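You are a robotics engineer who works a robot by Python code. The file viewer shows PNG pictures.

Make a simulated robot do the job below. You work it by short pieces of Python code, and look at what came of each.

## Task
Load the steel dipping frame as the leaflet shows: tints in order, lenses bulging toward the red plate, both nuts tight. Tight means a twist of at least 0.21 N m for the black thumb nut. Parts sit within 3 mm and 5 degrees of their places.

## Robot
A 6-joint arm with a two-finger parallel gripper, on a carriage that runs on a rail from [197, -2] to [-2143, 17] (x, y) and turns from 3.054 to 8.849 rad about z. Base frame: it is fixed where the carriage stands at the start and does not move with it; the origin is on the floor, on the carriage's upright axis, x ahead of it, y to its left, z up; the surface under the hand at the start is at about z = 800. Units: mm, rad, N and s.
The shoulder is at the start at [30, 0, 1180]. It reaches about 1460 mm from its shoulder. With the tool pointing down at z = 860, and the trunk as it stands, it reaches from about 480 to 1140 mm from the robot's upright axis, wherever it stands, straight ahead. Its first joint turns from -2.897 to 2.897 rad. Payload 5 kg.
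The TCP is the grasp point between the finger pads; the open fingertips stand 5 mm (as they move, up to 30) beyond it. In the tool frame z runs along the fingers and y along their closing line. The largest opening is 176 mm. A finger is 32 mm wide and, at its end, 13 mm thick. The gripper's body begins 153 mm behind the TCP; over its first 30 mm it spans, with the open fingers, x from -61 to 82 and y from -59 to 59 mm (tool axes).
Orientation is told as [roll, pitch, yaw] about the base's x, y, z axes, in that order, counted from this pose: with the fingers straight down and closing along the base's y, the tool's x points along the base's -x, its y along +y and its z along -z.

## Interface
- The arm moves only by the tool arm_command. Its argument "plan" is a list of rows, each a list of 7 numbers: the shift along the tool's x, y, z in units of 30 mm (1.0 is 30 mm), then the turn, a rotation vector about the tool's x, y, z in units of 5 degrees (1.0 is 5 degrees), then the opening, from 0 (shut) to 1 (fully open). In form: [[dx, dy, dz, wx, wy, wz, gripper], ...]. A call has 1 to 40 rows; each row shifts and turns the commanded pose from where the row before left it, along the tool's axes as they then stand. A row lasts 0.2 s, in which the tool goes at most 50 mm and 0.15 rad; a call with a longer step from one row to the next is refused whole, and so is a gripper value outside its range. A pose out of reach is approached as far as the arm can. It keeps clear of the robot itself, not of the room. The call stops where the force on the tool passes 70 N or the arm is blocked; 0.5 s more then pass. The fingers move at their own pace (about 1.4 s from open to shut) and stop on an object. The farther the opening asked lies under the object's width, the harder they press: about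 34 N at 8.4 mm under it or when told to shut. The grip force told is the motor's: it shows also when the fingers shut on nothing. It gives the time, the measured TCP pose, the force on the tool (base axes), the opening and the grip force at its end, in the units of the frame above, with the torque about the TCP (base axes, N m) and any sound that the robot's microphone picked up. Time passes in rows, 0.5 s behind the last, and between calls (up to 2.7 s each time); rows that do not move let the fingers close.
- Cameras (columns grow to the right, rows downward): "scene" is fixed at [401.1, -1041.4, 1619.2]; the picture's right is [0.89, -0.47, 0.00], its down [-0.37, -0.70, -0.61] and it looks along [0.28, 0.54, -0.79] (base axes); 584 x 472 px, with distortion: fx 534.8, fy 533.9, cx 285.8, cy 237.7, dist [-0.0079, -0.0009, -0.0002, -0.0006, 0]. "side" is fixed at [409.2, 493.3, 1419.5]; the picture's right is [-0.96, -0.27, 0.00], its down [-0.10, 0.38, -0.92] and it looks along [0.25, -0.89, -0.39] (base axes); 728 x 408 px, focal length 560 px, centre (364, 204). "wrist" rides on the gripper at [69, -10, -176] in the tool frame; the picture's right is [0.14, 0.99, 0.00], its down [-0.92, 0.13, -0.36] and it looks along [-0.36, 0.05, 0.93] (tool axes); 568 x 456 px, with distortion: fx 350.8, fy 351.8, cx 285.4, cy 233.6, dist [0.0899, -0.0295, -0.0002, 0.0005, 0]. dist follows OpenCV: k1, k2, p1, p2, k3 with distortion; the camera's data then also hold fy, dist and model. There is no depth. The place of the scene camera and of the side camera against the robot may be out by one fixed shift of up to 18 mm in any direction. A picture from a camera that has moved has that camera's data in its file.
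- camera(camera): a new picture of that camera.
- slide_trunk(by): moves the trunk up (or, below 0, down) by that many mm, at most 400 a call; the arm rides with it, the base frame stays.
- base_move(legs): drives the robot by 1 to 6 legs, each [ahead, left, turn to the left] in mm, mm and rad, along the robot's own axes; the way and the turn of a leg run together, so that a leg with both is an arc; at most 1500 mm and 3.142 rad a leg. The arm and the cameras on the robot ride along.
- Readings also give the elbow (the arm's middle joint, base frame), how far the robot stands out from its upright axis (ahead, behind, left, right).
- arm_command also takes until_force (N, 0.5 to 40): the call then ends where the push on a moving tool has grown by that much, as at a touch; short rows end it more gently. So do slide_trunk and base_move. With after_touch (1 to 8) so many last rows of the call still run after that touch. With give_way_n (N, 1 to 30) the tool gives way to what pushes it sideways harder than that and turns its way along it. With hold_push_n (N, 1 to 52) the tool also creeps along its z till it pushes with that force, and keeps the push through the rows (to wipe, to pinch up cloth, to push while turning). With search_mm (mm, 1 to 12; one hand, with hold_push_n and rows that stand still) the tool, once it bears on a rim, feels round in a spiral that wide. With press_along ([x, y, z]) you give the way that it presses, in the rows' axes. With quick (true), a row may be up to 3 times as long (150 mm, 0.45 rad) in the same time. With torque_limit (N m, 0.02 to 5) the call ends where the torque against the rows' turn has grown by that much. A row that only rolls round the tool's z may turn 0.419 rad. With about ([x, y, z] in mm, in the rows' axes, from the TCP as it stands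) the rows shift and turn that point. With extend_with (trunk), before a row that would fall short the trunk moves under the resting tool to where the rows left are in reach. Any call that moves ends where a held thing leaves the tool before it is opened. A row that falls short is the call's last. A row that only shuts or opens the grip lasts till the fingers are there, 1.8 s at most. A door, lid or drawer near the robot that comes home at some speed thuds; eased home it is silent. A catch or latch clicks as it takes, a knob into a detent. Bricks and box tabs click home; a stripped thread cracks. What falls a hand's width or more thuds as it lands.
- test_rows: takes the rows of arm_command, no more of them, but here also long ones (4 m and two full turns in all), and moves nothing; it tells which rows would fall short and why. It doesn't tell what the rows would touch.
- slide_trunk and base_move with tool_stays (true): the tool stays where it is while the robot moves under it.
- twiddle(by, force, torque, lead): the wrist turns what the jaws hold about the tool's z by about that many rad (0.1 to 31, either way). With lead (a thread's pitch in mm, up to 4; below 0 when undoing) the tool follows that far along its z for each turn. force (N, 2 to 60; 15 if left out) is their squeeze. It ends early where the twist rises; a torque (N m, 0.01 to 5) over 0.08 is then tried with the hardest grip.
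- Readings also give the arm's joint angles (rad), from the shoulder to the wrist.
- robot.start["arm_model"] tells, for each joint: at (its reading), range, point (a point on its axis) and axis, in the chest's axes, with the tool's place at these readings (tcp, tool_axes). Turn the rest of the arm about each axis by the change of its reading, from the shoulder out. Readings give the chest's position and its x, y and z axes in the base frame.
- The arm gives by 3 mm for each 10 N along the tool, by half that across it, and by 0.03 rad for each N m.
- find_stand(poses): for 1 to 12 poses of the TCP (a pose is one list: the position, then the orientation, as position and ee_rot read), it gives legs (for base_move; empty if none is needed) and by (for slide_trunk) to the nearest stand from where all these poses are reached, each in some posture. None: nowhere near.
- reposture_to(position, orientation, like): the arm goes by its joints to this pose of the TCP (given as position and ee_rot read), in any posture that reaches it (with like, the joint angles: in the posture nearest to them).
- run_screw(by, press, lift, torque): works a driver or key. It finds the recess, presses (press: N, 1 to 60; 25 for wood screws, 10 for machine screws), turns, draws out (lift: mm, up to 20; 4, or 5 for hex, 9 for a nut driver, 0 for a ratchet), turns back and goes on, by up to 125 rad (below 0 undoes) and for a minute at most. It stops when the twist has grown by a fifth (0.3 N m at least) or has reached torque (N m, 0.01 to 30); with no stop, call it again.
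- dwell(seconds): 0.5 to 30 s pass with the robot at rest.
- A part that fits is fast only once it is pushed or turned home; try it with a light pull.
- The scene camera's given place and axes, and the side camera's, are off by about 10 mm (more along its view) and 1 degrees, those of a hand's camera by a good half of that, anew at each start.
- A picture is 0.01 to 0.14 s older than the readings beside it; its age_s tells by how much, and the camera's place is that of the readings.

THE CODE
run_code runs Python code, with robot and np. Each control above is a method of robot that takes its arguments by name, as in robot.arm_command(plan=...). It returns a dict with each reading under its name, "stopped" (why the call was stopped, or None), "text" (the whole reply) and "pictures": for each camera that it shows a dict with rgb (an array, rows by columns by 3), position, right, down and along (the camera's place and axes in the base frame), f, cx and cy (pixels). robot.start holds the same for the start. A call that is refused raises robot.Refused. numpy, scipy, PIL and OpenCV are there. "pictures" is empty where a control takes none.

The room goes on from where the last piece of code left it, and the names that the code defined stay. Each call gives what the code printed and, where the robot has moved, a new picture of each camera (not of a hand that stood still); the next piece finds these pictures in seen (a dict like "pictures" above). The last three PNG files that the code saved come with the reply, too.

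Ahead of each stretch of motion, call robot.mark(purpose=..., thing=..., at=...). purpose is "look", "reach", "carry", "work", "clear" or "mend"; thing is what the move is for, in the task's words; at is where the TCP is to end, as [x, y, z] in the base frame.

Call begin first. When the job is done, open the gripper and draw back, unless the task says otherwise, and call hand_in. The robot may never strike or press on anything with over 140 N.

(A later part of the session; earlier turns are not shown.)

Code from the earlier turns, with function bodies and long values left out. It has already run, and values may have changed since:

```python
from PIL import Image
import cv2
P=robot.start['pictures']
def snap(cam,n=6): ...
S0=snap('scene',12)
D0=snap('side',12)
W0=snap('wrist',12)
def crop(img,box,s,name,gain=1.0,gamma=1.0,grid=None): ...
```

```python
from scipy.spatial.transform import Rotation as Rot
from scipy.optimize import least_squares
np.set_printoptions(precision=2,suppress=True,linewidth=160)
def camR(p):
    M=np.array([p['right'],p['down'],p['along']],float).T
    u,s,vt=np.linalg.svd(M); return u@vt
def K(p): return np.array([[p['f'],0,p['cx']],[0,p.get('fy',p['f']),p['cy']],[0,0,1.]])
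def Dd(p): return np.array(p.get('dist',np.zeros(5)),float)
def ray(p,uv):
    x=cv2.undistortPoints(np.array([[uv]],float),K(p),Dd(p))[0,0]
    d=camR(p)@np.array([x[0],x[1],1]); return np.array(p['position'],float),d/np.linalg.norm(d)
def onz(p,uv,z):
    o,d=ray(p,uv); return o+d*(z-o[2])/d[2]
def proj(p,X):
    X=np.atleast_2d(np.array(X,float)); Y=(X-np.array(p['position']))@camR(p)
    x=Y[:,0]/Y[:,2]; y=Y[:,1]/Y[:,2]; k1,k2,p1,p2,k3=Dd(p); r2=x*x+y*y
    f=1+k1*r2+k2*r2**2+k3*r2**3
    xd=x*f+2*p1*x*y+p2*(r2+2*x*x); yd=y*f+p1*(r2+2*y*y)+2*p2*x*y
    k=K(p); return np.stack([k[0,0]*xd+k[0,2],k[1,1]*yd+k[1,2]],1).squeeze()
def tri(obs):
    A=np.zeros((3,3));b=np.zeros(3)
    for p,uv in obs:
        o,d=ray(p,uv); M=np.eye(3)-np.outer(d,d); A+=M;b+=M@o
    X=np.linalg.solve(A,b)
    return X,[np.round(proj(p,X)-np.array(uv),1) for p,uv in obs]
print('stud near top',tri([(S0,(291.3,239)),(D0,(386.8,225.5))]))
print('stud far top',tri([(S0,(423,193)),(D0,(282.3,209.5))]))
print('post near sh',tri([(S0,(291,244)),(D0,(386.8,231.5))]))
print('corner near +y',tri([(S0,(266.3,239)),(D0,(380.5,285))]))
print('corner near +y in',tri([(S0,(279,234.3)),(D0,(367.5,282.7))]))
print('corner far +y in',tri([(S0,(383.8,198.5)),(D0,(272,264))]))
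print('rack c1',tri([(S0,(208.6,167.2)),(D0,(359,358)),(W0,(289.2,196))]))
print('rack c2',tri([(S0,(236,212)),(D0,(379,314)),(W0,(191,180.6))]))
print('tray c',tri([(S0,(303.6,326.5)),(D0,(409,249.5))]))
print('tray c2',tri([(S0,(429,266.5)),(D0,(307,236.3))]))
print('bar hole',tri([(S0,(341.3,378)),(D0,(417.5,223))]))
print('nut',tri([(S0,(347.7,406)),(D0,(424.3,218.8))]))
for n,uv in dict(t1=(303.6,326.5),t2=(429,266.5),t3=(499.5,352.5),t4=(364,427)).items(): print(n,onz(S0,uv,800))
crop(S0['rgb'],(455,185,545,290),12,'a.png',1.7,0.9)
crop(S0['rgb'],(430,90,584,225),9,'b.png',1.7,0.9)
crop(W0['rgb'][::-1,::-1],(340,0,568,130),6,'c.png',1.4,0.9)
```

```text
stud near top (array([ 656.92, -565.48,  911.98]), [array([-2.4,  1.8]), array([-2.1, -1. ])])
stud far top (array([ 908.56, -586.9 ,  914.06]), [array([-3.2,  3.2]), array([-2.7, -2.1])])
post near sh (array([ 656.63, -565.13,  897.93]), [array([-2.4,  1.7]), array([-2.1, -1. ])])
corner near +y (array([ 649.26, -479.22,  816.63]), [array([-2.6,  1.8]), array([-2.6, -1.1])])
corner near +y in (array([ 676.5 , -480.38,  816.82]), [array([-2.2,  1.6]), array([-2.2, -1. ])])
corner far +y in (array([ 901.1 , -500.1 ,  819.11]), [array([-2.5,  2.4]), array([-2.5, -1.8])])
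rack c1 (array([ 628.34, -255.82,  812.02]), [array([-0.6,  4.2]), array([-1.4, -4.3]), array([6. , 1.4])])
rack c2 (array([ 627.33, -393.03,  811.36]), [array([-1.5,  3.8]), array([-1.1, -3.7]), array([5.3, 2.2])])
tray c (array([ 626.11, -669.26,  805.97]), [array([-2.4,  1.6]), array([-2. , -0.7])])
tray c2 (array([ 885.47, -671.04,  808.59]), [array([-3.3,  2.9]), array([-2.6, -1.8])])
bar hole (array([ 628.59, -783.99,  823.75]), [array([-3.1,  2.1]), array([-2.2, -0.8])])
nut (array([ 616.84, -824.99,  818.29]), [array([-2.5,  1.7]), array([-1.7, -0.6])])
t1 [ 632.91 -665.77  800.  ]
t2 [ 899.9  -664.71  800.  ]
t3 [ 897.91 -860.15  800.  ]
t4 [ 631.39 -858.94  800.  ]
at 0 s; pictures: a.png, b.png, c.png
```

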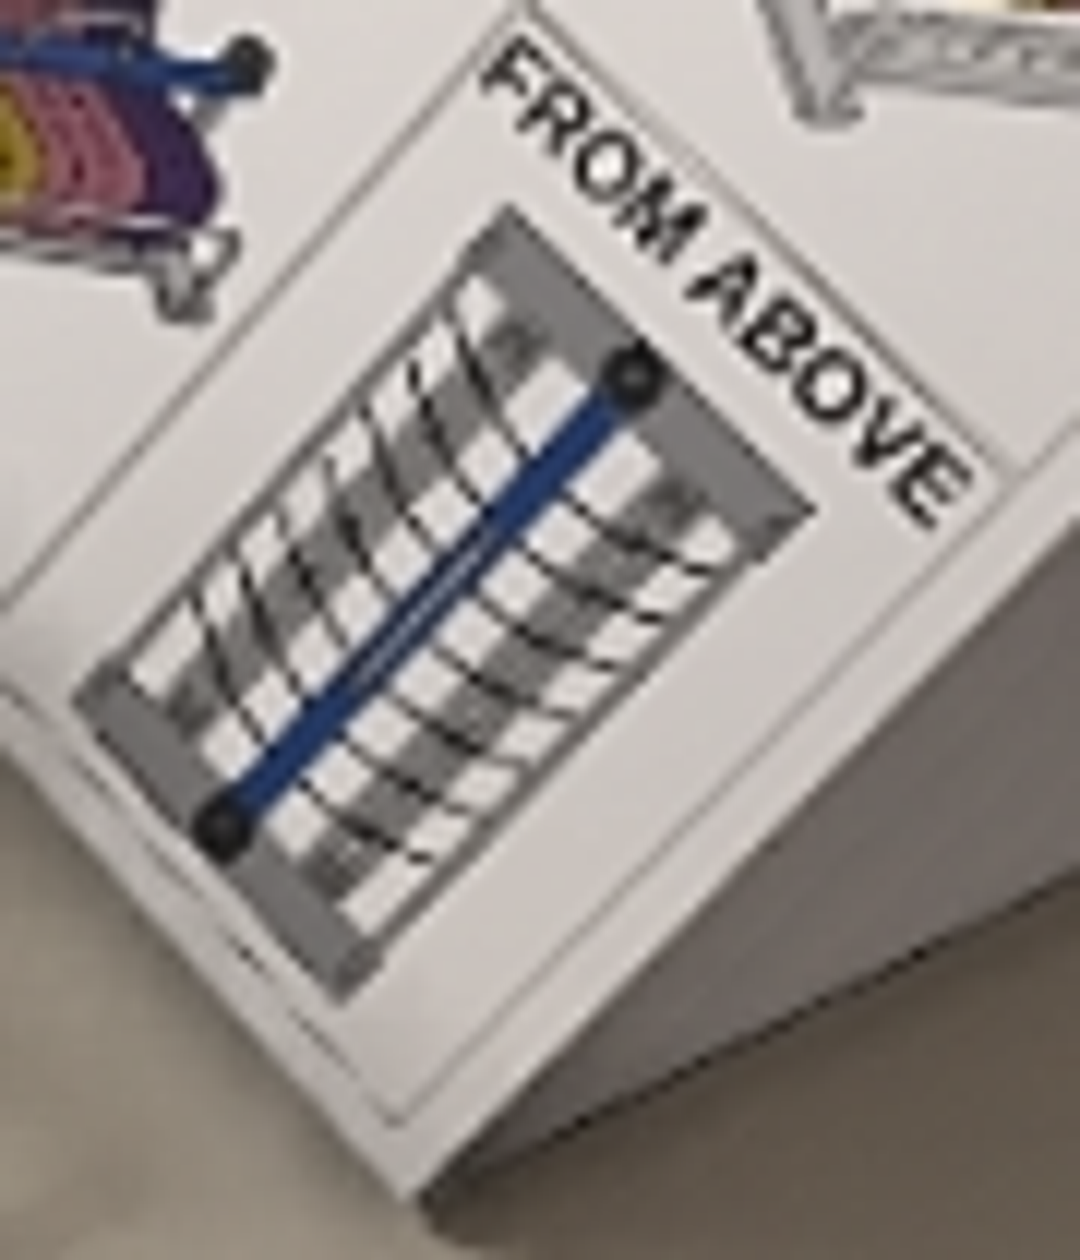

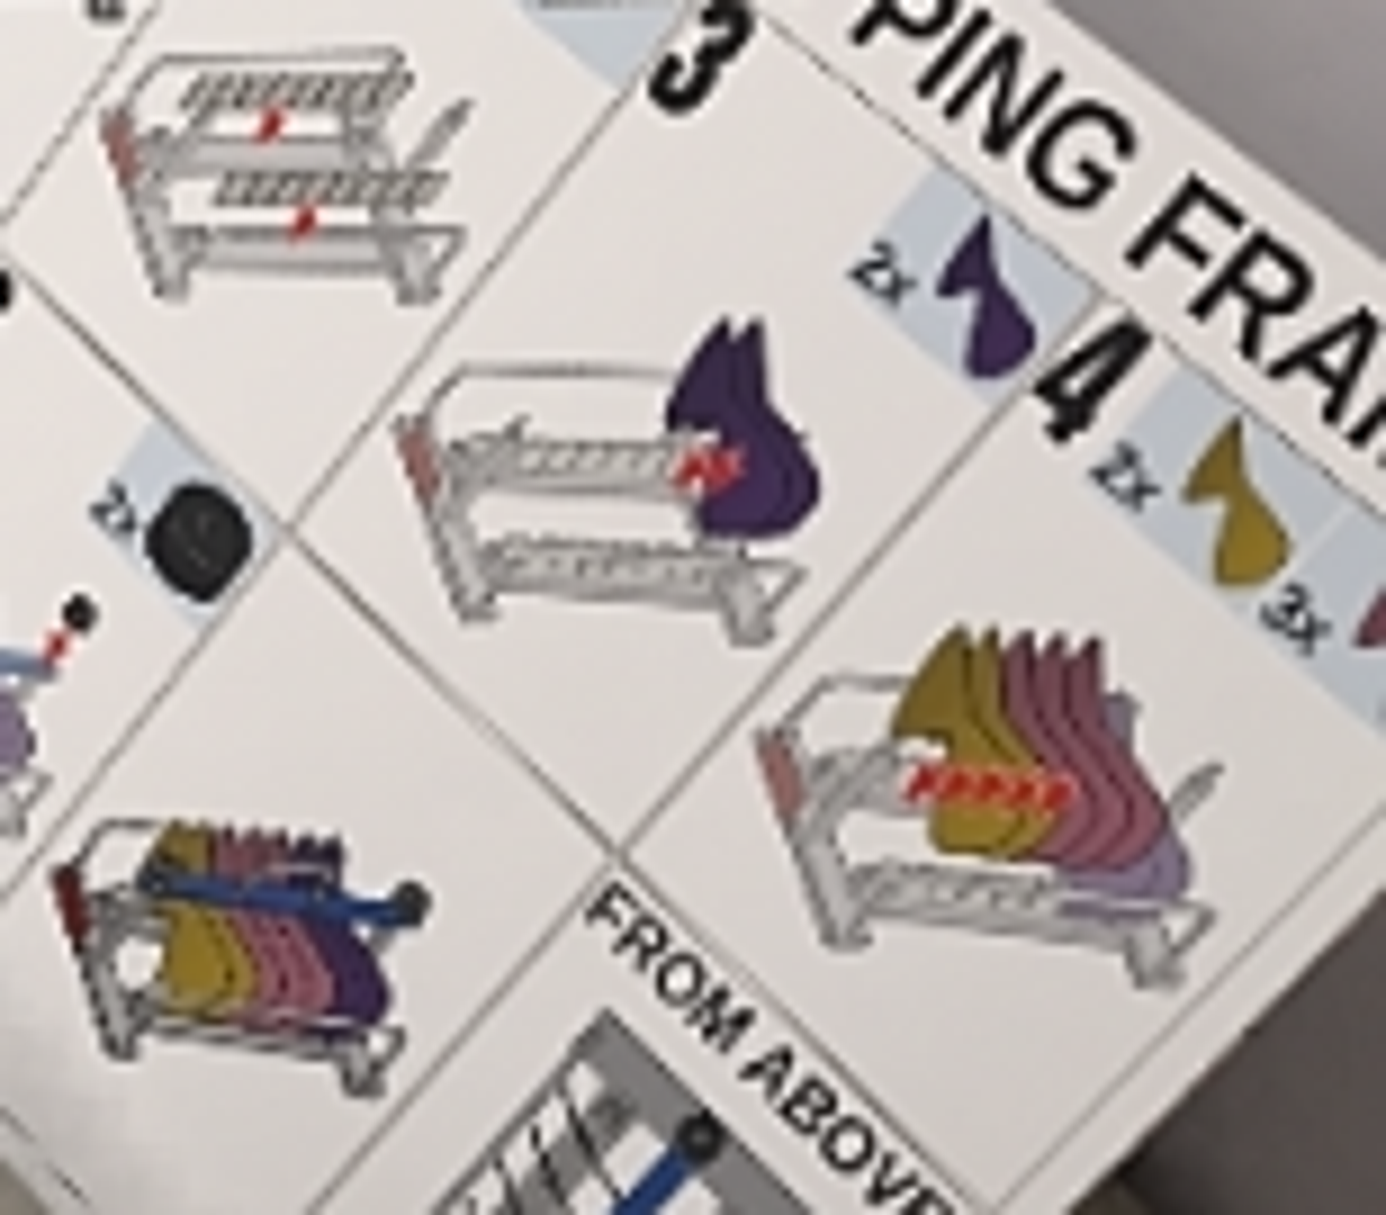

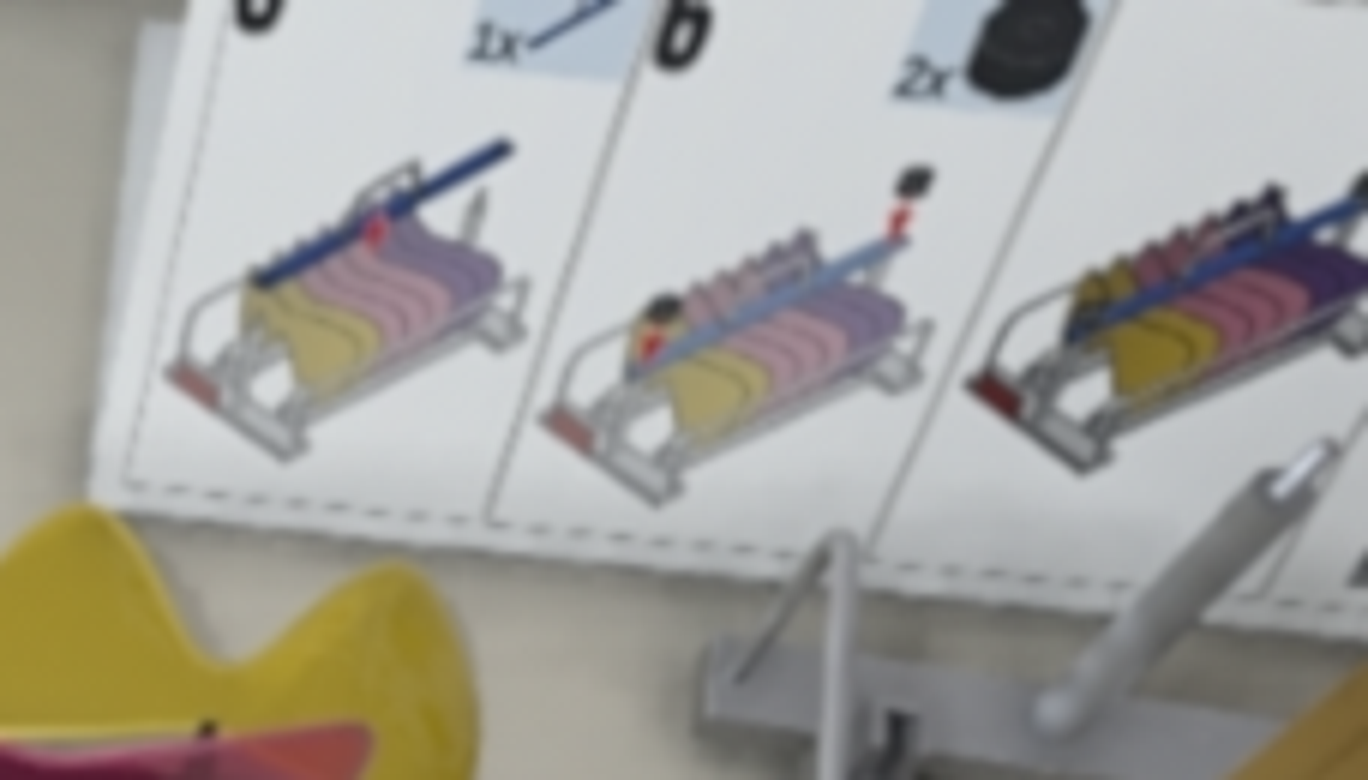

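```python
R0=np.diag([-1.,1,-1])
def Rof(rpy): return Rot.from_euler('xyz',rpy).as_matrix()@R0
def rpyof(R): return Rot.from_matrix(R@R0.T).as_euler('xyz')
ST={'r':robot.start,'g':1.0}
LOG=[]
def cur():
    r=ST['r']; return np.array(r['position'],float),Rof(r['ee_rot'])
def show(r):
    print('t',r['time'],'pos',r['position'],'rot',r['ee_rot'],'F',r['contact_force'],'M',r['moment'],'open',r['opening'],'gf',r['grip_force'],'stop',r['stopped'])
    for k in r:
        if 'sound' in k.lower() or 'heard' in k.lower(): print(k,r[k])
def rows_from(poses,p=None,R=None):
    if p is None: p,R=cur()
    rows=[]
    for (q,Q,g) in poses:
        d=R.T@(np.array(q)-p)/30; w=Rot.from_matrix(R.T@Q).as_rotvec()/np.radians(5)
        rows.append([float(x) for x in (*d,*w,g)]); p,R=np.array(q,float),Q
    return rows
def path(wps,step=40,astep=0.13,blend=0,p=None,R=None,g=None,ease=True):
    # wps: list of (pos,R,opening 0..1); returns poses on a rounded polyline with eased ends
    if p is None: p,R=cur()
    if g is None: g=ST['g']
    pts=[(p,R,g)]+[(np.array(a,float),b,c) for a,b,c in wps]
    Ps=[p];Qs=[Rot.from_matrix(R).as_quat()];Gs=[g]
    for (a,A,ga),(b,B,gb) in zip(pts[:-1],pts[1:]):
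        w=Rot.from_matrix(A.T@B).as_rotvec()
        L=max(np.linalg.norm(b-a),np.linalg.norm(w)/astep*step,1e-3); n=max(2,int(L*2))
        for s in np.arange(1,n+1)/n:
            Ps.append(a+(b-a)*s); q=Rot.from_matrix(A@Rot.from_rotvec(w*s).as_matrix()).as_quat()
            if q@Qs[-1]<0:q=-q
            Qs.append(q);Gs.append(ga+(gb-ga)*s)
    X=np.c_[np.array(Ps),np.array(Qs),np.array(Gs)]
    if blend>0:
        k=min(int(blend*2),len(X)-1)
        Xp=np.r_[2*X[0]-X[k:0:-1],X,2*X[-1]-X[-2:-k-2:-1]]
        c=np.cumsum(np.r_[np.zeros((1,8)),Xp],0); X=(c[2*k+1:]-c[:-2*k-1])/(2*k+1)
    rr=Rot.from_quat(X[:,3:7])
    ds=np.maximum(np.linalg.norm(np.diff(X[:,:3],axis=0),axis=1)/step,(rr[:-1].inv()*rr[1:]).magnitude()/astep)+1e-9
    s=np.r_[0,np.cumsum(ds)];T=s[-1]
    if ease and T>1.2:
        n=int(np.ceil(T+1.0)); w=np.ones(n); w[0]=0.55; w[-1]=0.45
    else:
        n=max(1,int(np.ceil(T))); w=np.ones(n)
    ss=np.cumsum(w)/w.sum()*T
    out=[]
    for v in ss:
        x=np.array([np.interp(v,s,X[:,j]) for j in range(8)])
        out.append((x[:3],Rot.from_quat(x[3:7]).as_matrix(),float(np.clip(x[7],0,1))))
    return out
def run(poses,**kw):
    rows=rows_from(poses)
    r=robot.arm_command(plan=rows,**kw); ST['r']=r; ST['g']=poses[-1][2]; LOG.append((poses[-1],r['position'],r['ee_rot']))
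    show(r); return r
def go(wps,step=40,astep=0.13,blend=0,gfix=None,hold=0,**kw):
    ps=path(wps,step,astep,blend)
    if gfix is not None: ps=[(a,b,gfix) for a,b,c in ps]
    ps+= [ps[-1]]*hold
    return run(ps,**kw)
V={}
def look(name,cams=('wrist','scene','side'),n=6):
    p,R=cur()
    for c in cams:
        v=snap(c,n); v['tp']=p; v['tR']=R; v['open']=ST['r']['opening']; v['cam']=c
        V[{'wrist':'W','scene':'S','side':'D'}[c]+str(name)]=v
look(0,n=10)
robot.mark(purpose='reach',thing='first comb',at=[755,-692,845])
r=go([((665,-450,1075),Rof([0,0,0]),1.0)])
print(r['text']); print(r['pictures'].keys())
look(1)
crop(V['W1']['rgb'],(0,0,568,456),2.5,'a.png',1.5,0.8,20)
```

```text
t 2.3 pos [665.3, -450.6, 1074.9] rot [0.001, 0.001, 0.0] F [-0.8, -0.5, -0.5] M [-0.03, 0.03, -0.01] open 176.0 gf 0.0 stop None
time: 2.3
position: [665.3, -450.6, 1074.9]
ee_rot: [0.001, 0.001, 0.0]
contact_force: [-0.8, -0.5, -0.5]
moment: [-0.03, 0.03, -0.01]
opening: 176.0
grip_force: 0.0
joint angles: [0.614, 0.597, 0.0, 1.714, 0.0, 0.831, -0.616]
elbow: [359.6, -232.9, 1691.8]
joints allow a turn about the tool's z of: [3.491, -2.269]
trunk travel left (down, up): [-147.0, 203.0]
robot x, y, heading: [-2.5, 1.1, 0.003]
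stands out: [739.0, 2374.0, 360.0, 570.0]
chest position: [-0.2, 0.0, 1180.3]
chest axes: [[1.0, 0.0, 0.0], [0.0, 1.0, 0.0], [0.0, 0.0, 1.0]]
dict_keys([])
at 2 s; pictures: scene, wrist, side, a.png
```

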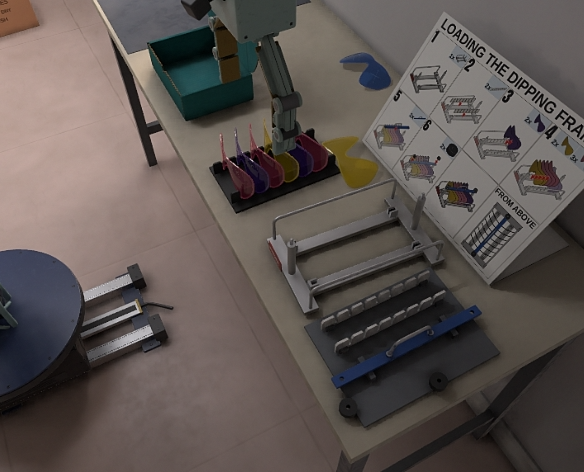

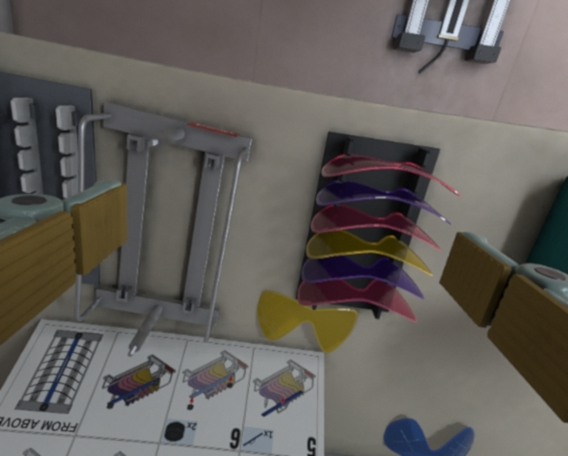

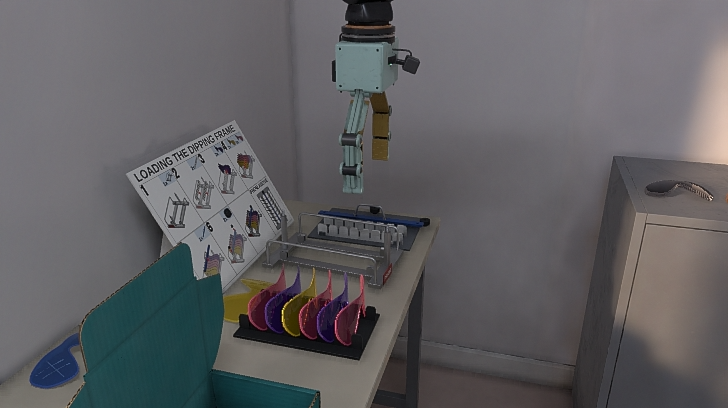

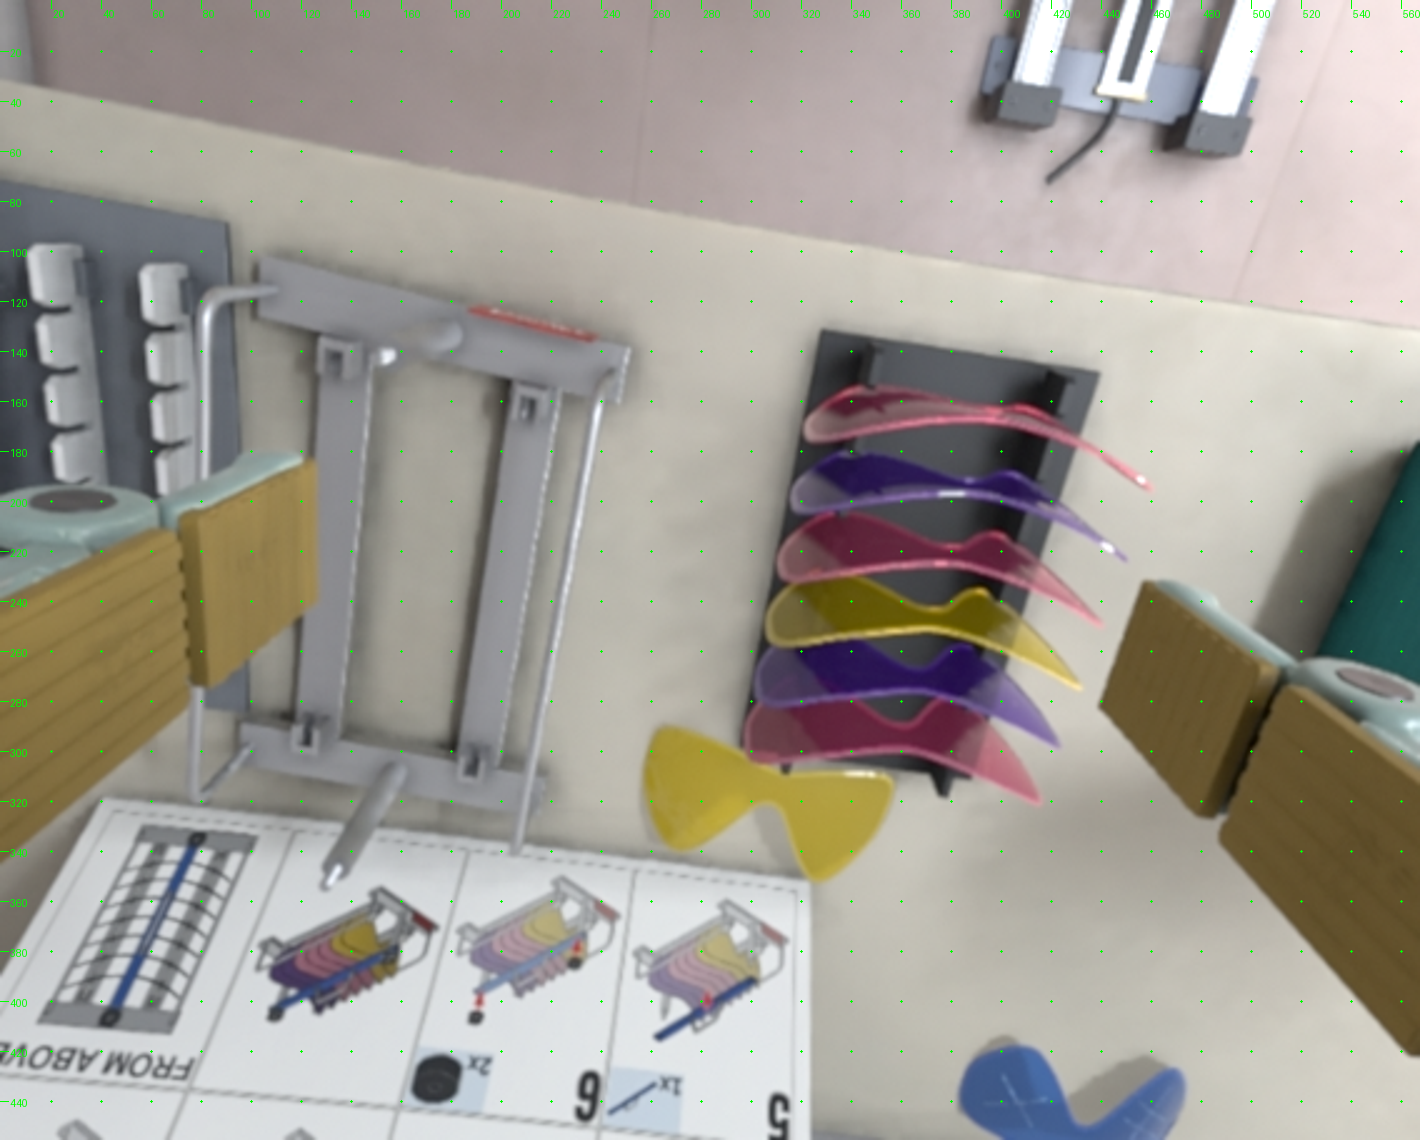

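```python
r=go([((722,-575,1010),Rof([0,0,0]),0.85)])
look(2)
crop(V['W2']['rgb'],(0,0,568,456),2.5,'a.png',1.5,0.8,20)
```

```text
t 4.2 pos [723.3, -575.2, 1010.7] rot [0.001, 0.001, 0.001] F [0.6, -0.1, 0.3] M [0.01, -0.01, 0.01] open 149.7 gf 0.0 stop None
at 4 s; pictures: scene, wrist, side, a.png
```

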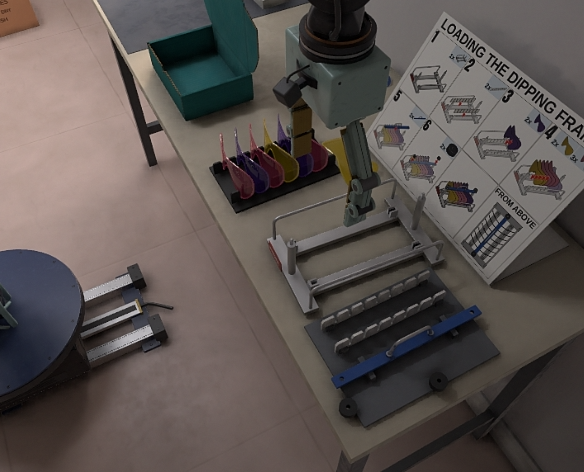

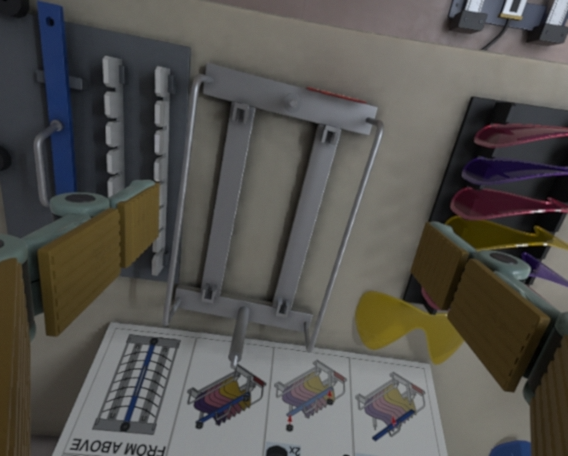

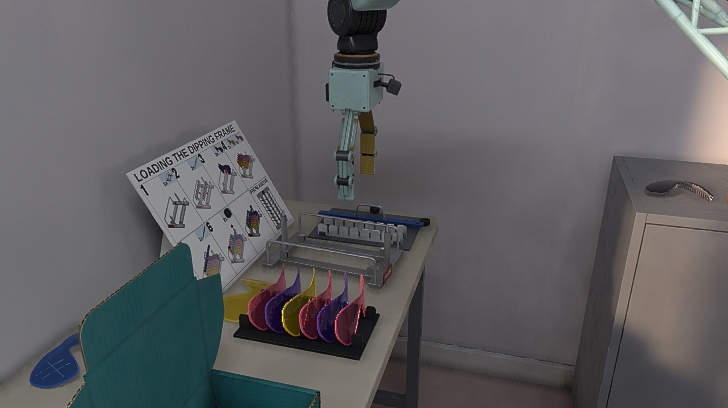

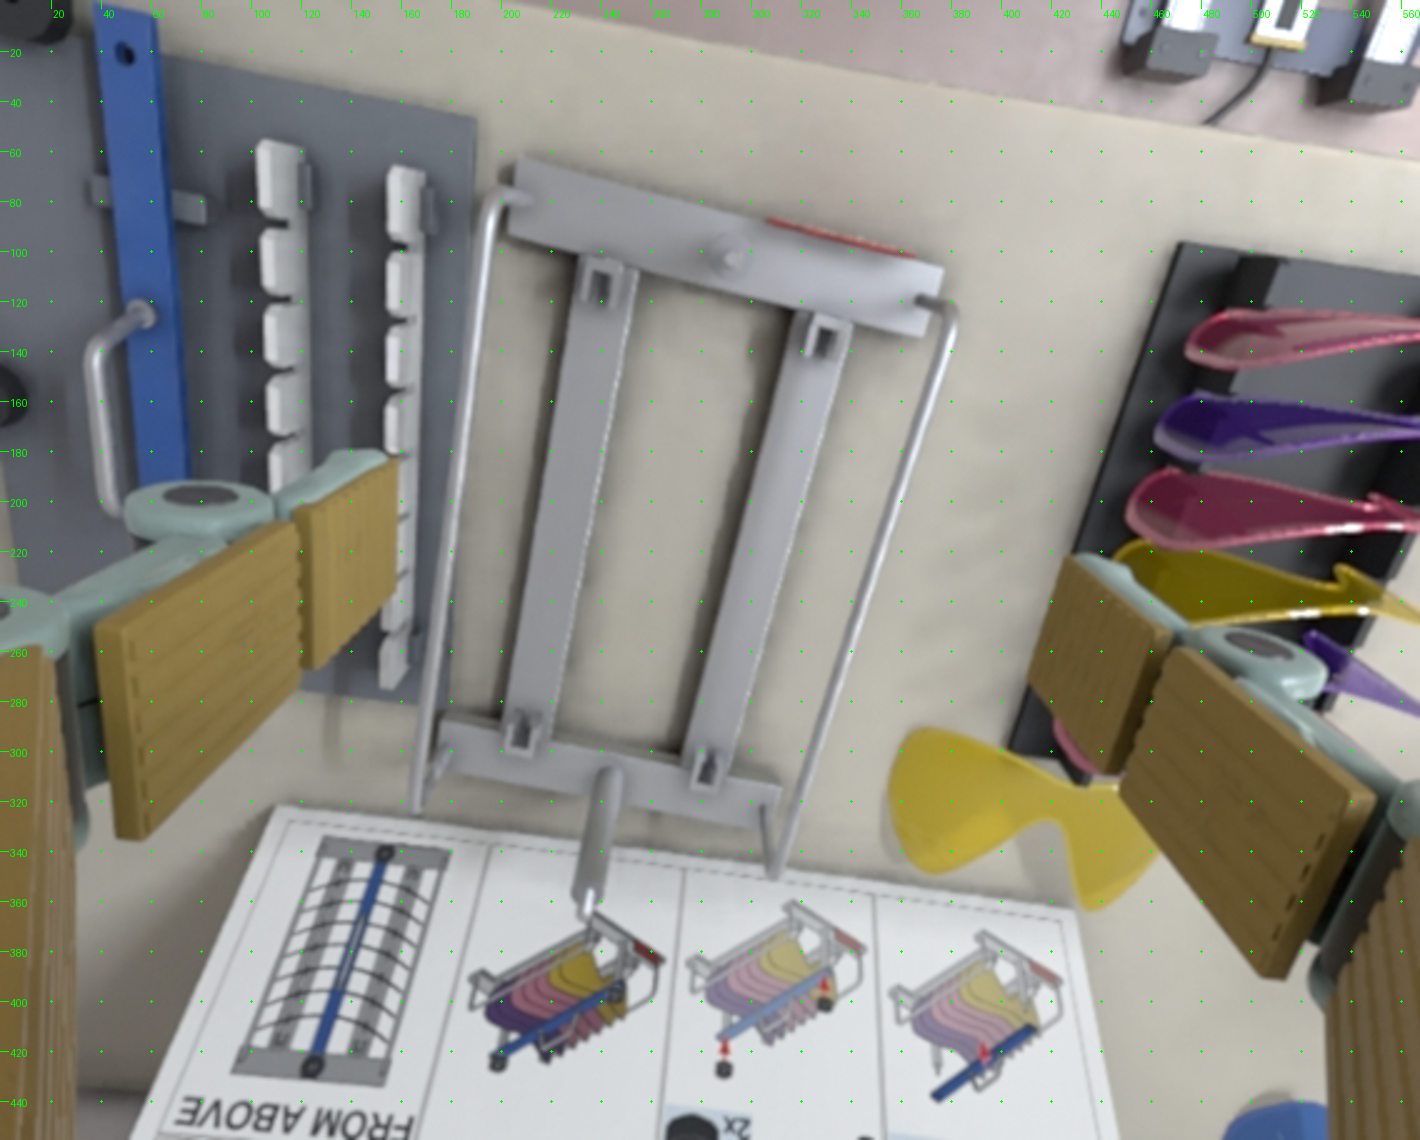

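```python
crop(V['W2']['rgb'],(180,40,400,160),7,'a.png',1.7,0.9,10)
crop(V['W2']['rgb'],(140,245,340,375),7.5,'b.png',1.7,0.9,10)
crop(V['W1']['rgb'],(80,80,270,190),8,'c.png',1.7,0.9,10)
print(tri([(V['W1'],(91,88.5)),(V['W2'],(190,47))]))
print(tri([(V['W1'],(252,138.5)),(V['W2'],(377,106.5))]))
print(tri([(V['W1'],(130,353)),(V['W2'],(234,364))]))
print(tri([(V['W1'],(328.5,131)),(V['W2'],(471,96)),(W0,(191,180.6))]))
print(tri([(V['W1'],(58,106)),(V['W2'],(158,66))]))
```

```text
(array([ 626.5 , -681.39,  799.46]), [array([0.9, 1.4]), array([-0.8, -1.8])])
(array([ 652.76, -492.15,  807.69]), [array([0.3, 1.1]), array([-0.2, -1.4])])
(array([ 901.23, -599.4 ,  912.2 ]), [array([-0.1,  0.5]), array([ 0.1, -0.6])])
(array([ 630.69, -401.5 ,  800.7 ]), [array([-0.4, -0.1]), array([-0.1, -2.9]), array([0.9, 2. ])])
(array([ 647.98, -701.04,  831.87]), [array([1.1, 1.5]), array([-1., -2.])])
at 4 s; pictures: a.png, b.png, c.png
```

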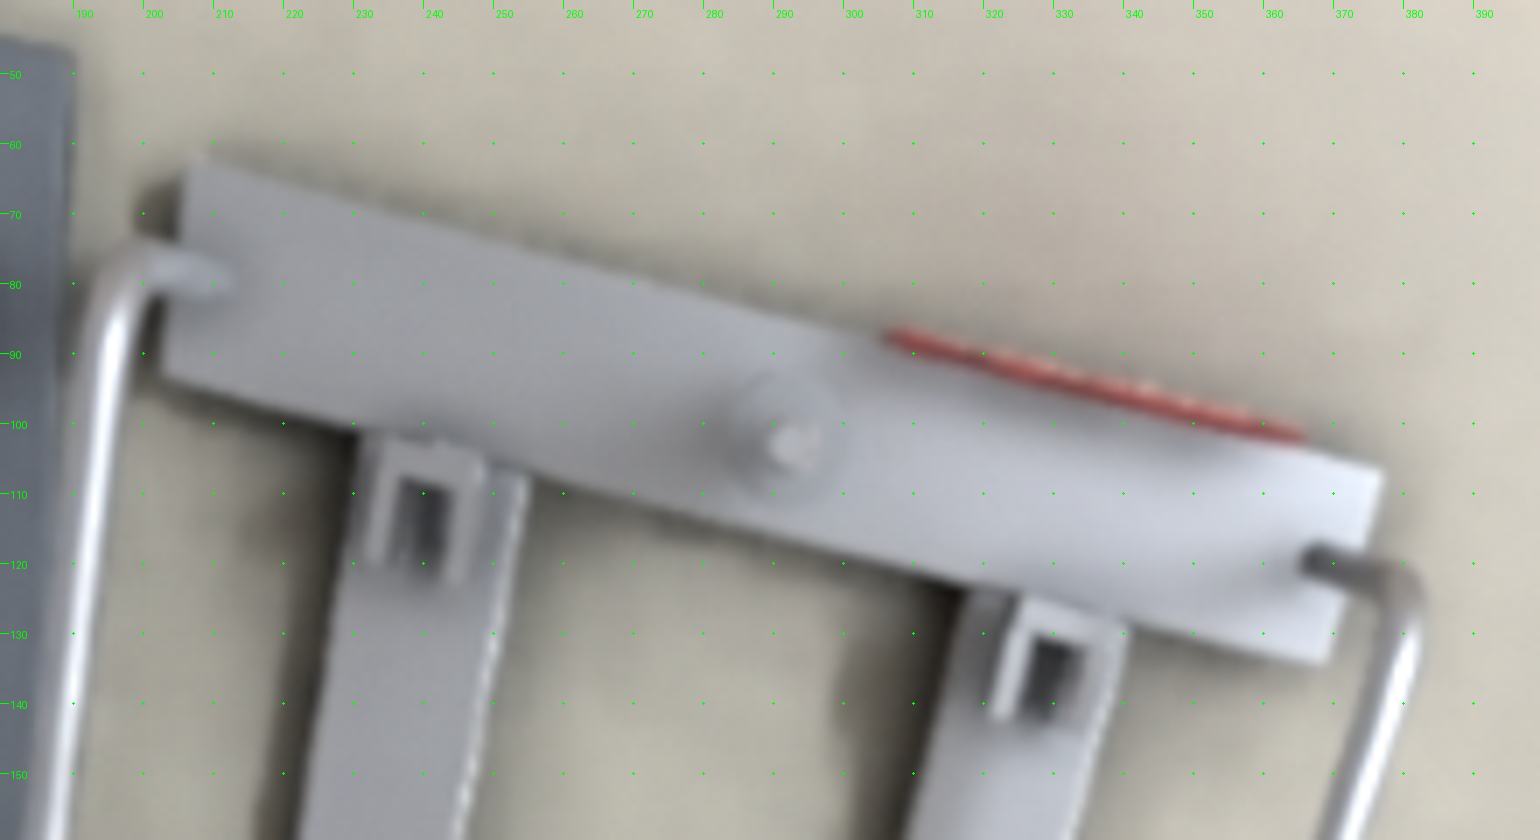

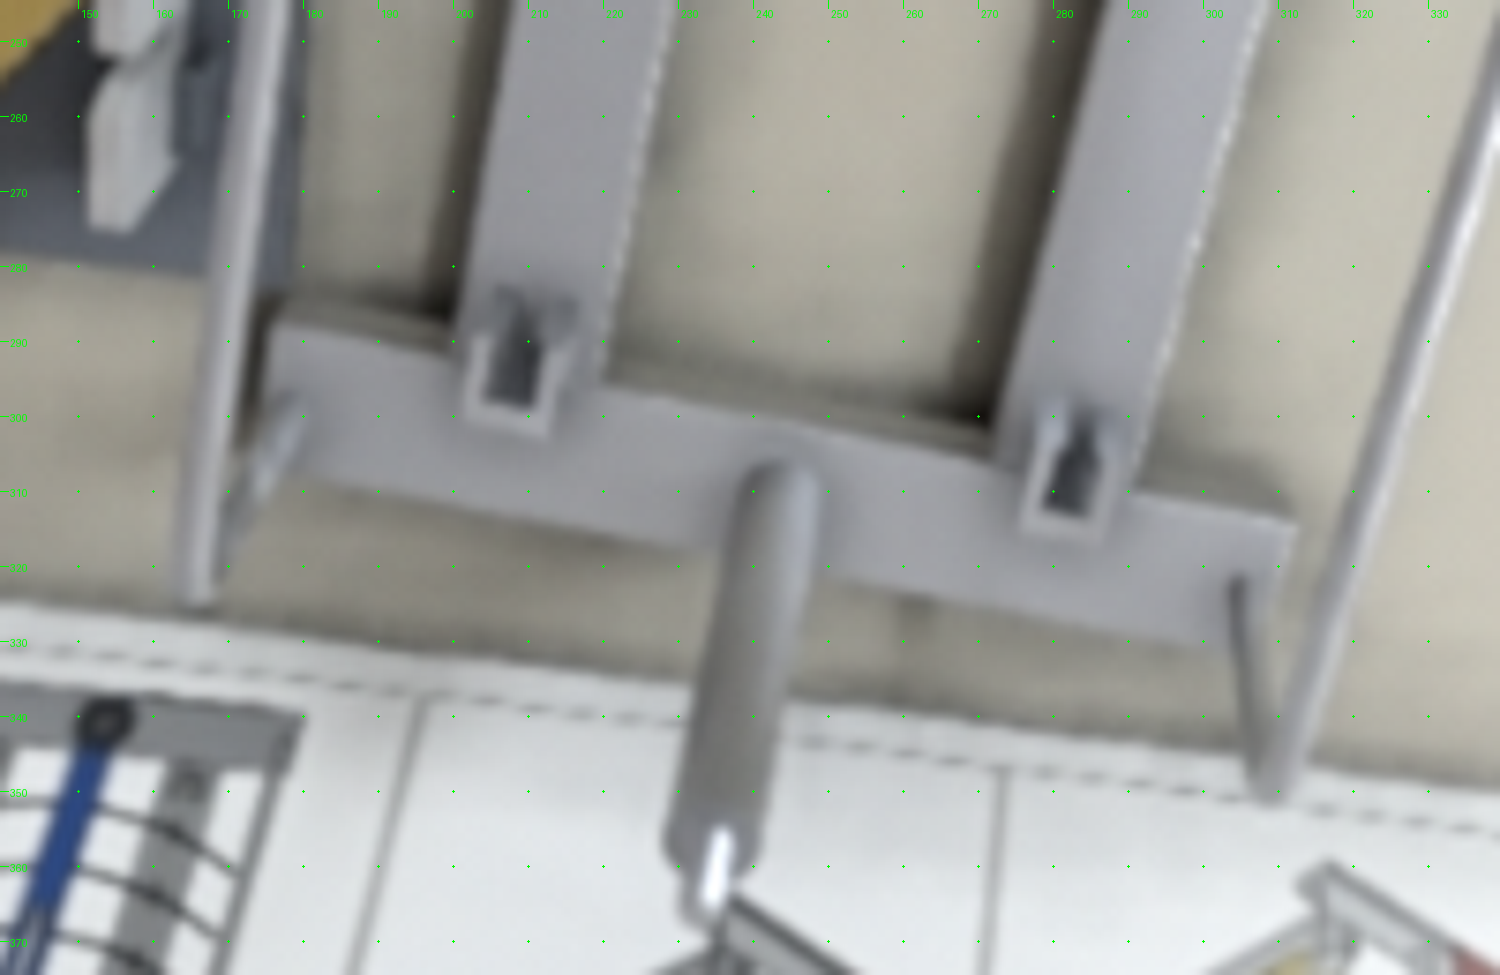

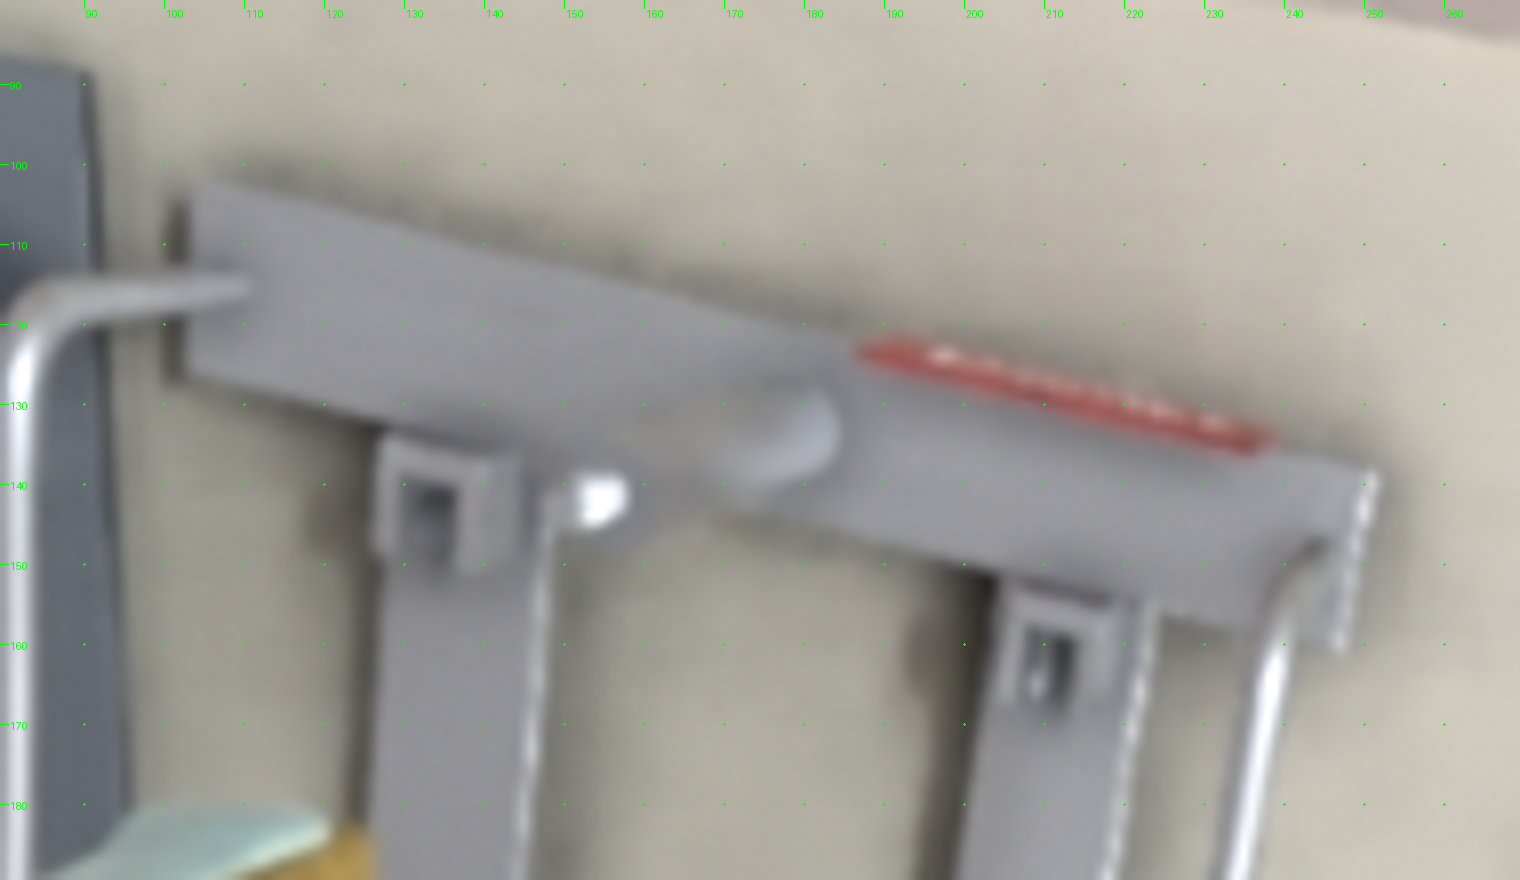

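```python
r=go([((752,-699,925),Rof([0,0,0]),30/176)],step=25,gfix=30/176)
look(3)
crop(V['W3']['rgb'],(0,0,568,456),2.5,'a.png',1.5,0.8,20)
crop(V['S3']['rgb'],(310,200,470,360),8,'b.png',2.0,0.8,10)
crop(V['D3']['rgb'],(300,140,430,260),10,'c.png',1.3,0.8,10)
```

```text
t 6.3 pos [750.5, -697.2, 925.2] rot [0.0, -0.001, 0.003] F [0.3, 0.0, -0.5] M [0.01, -0.04, 0.0] open 30.4 gf 0.0 stop None
at 6 s; pictures: scene, wrist, side, a.png, b.png, c.png
```

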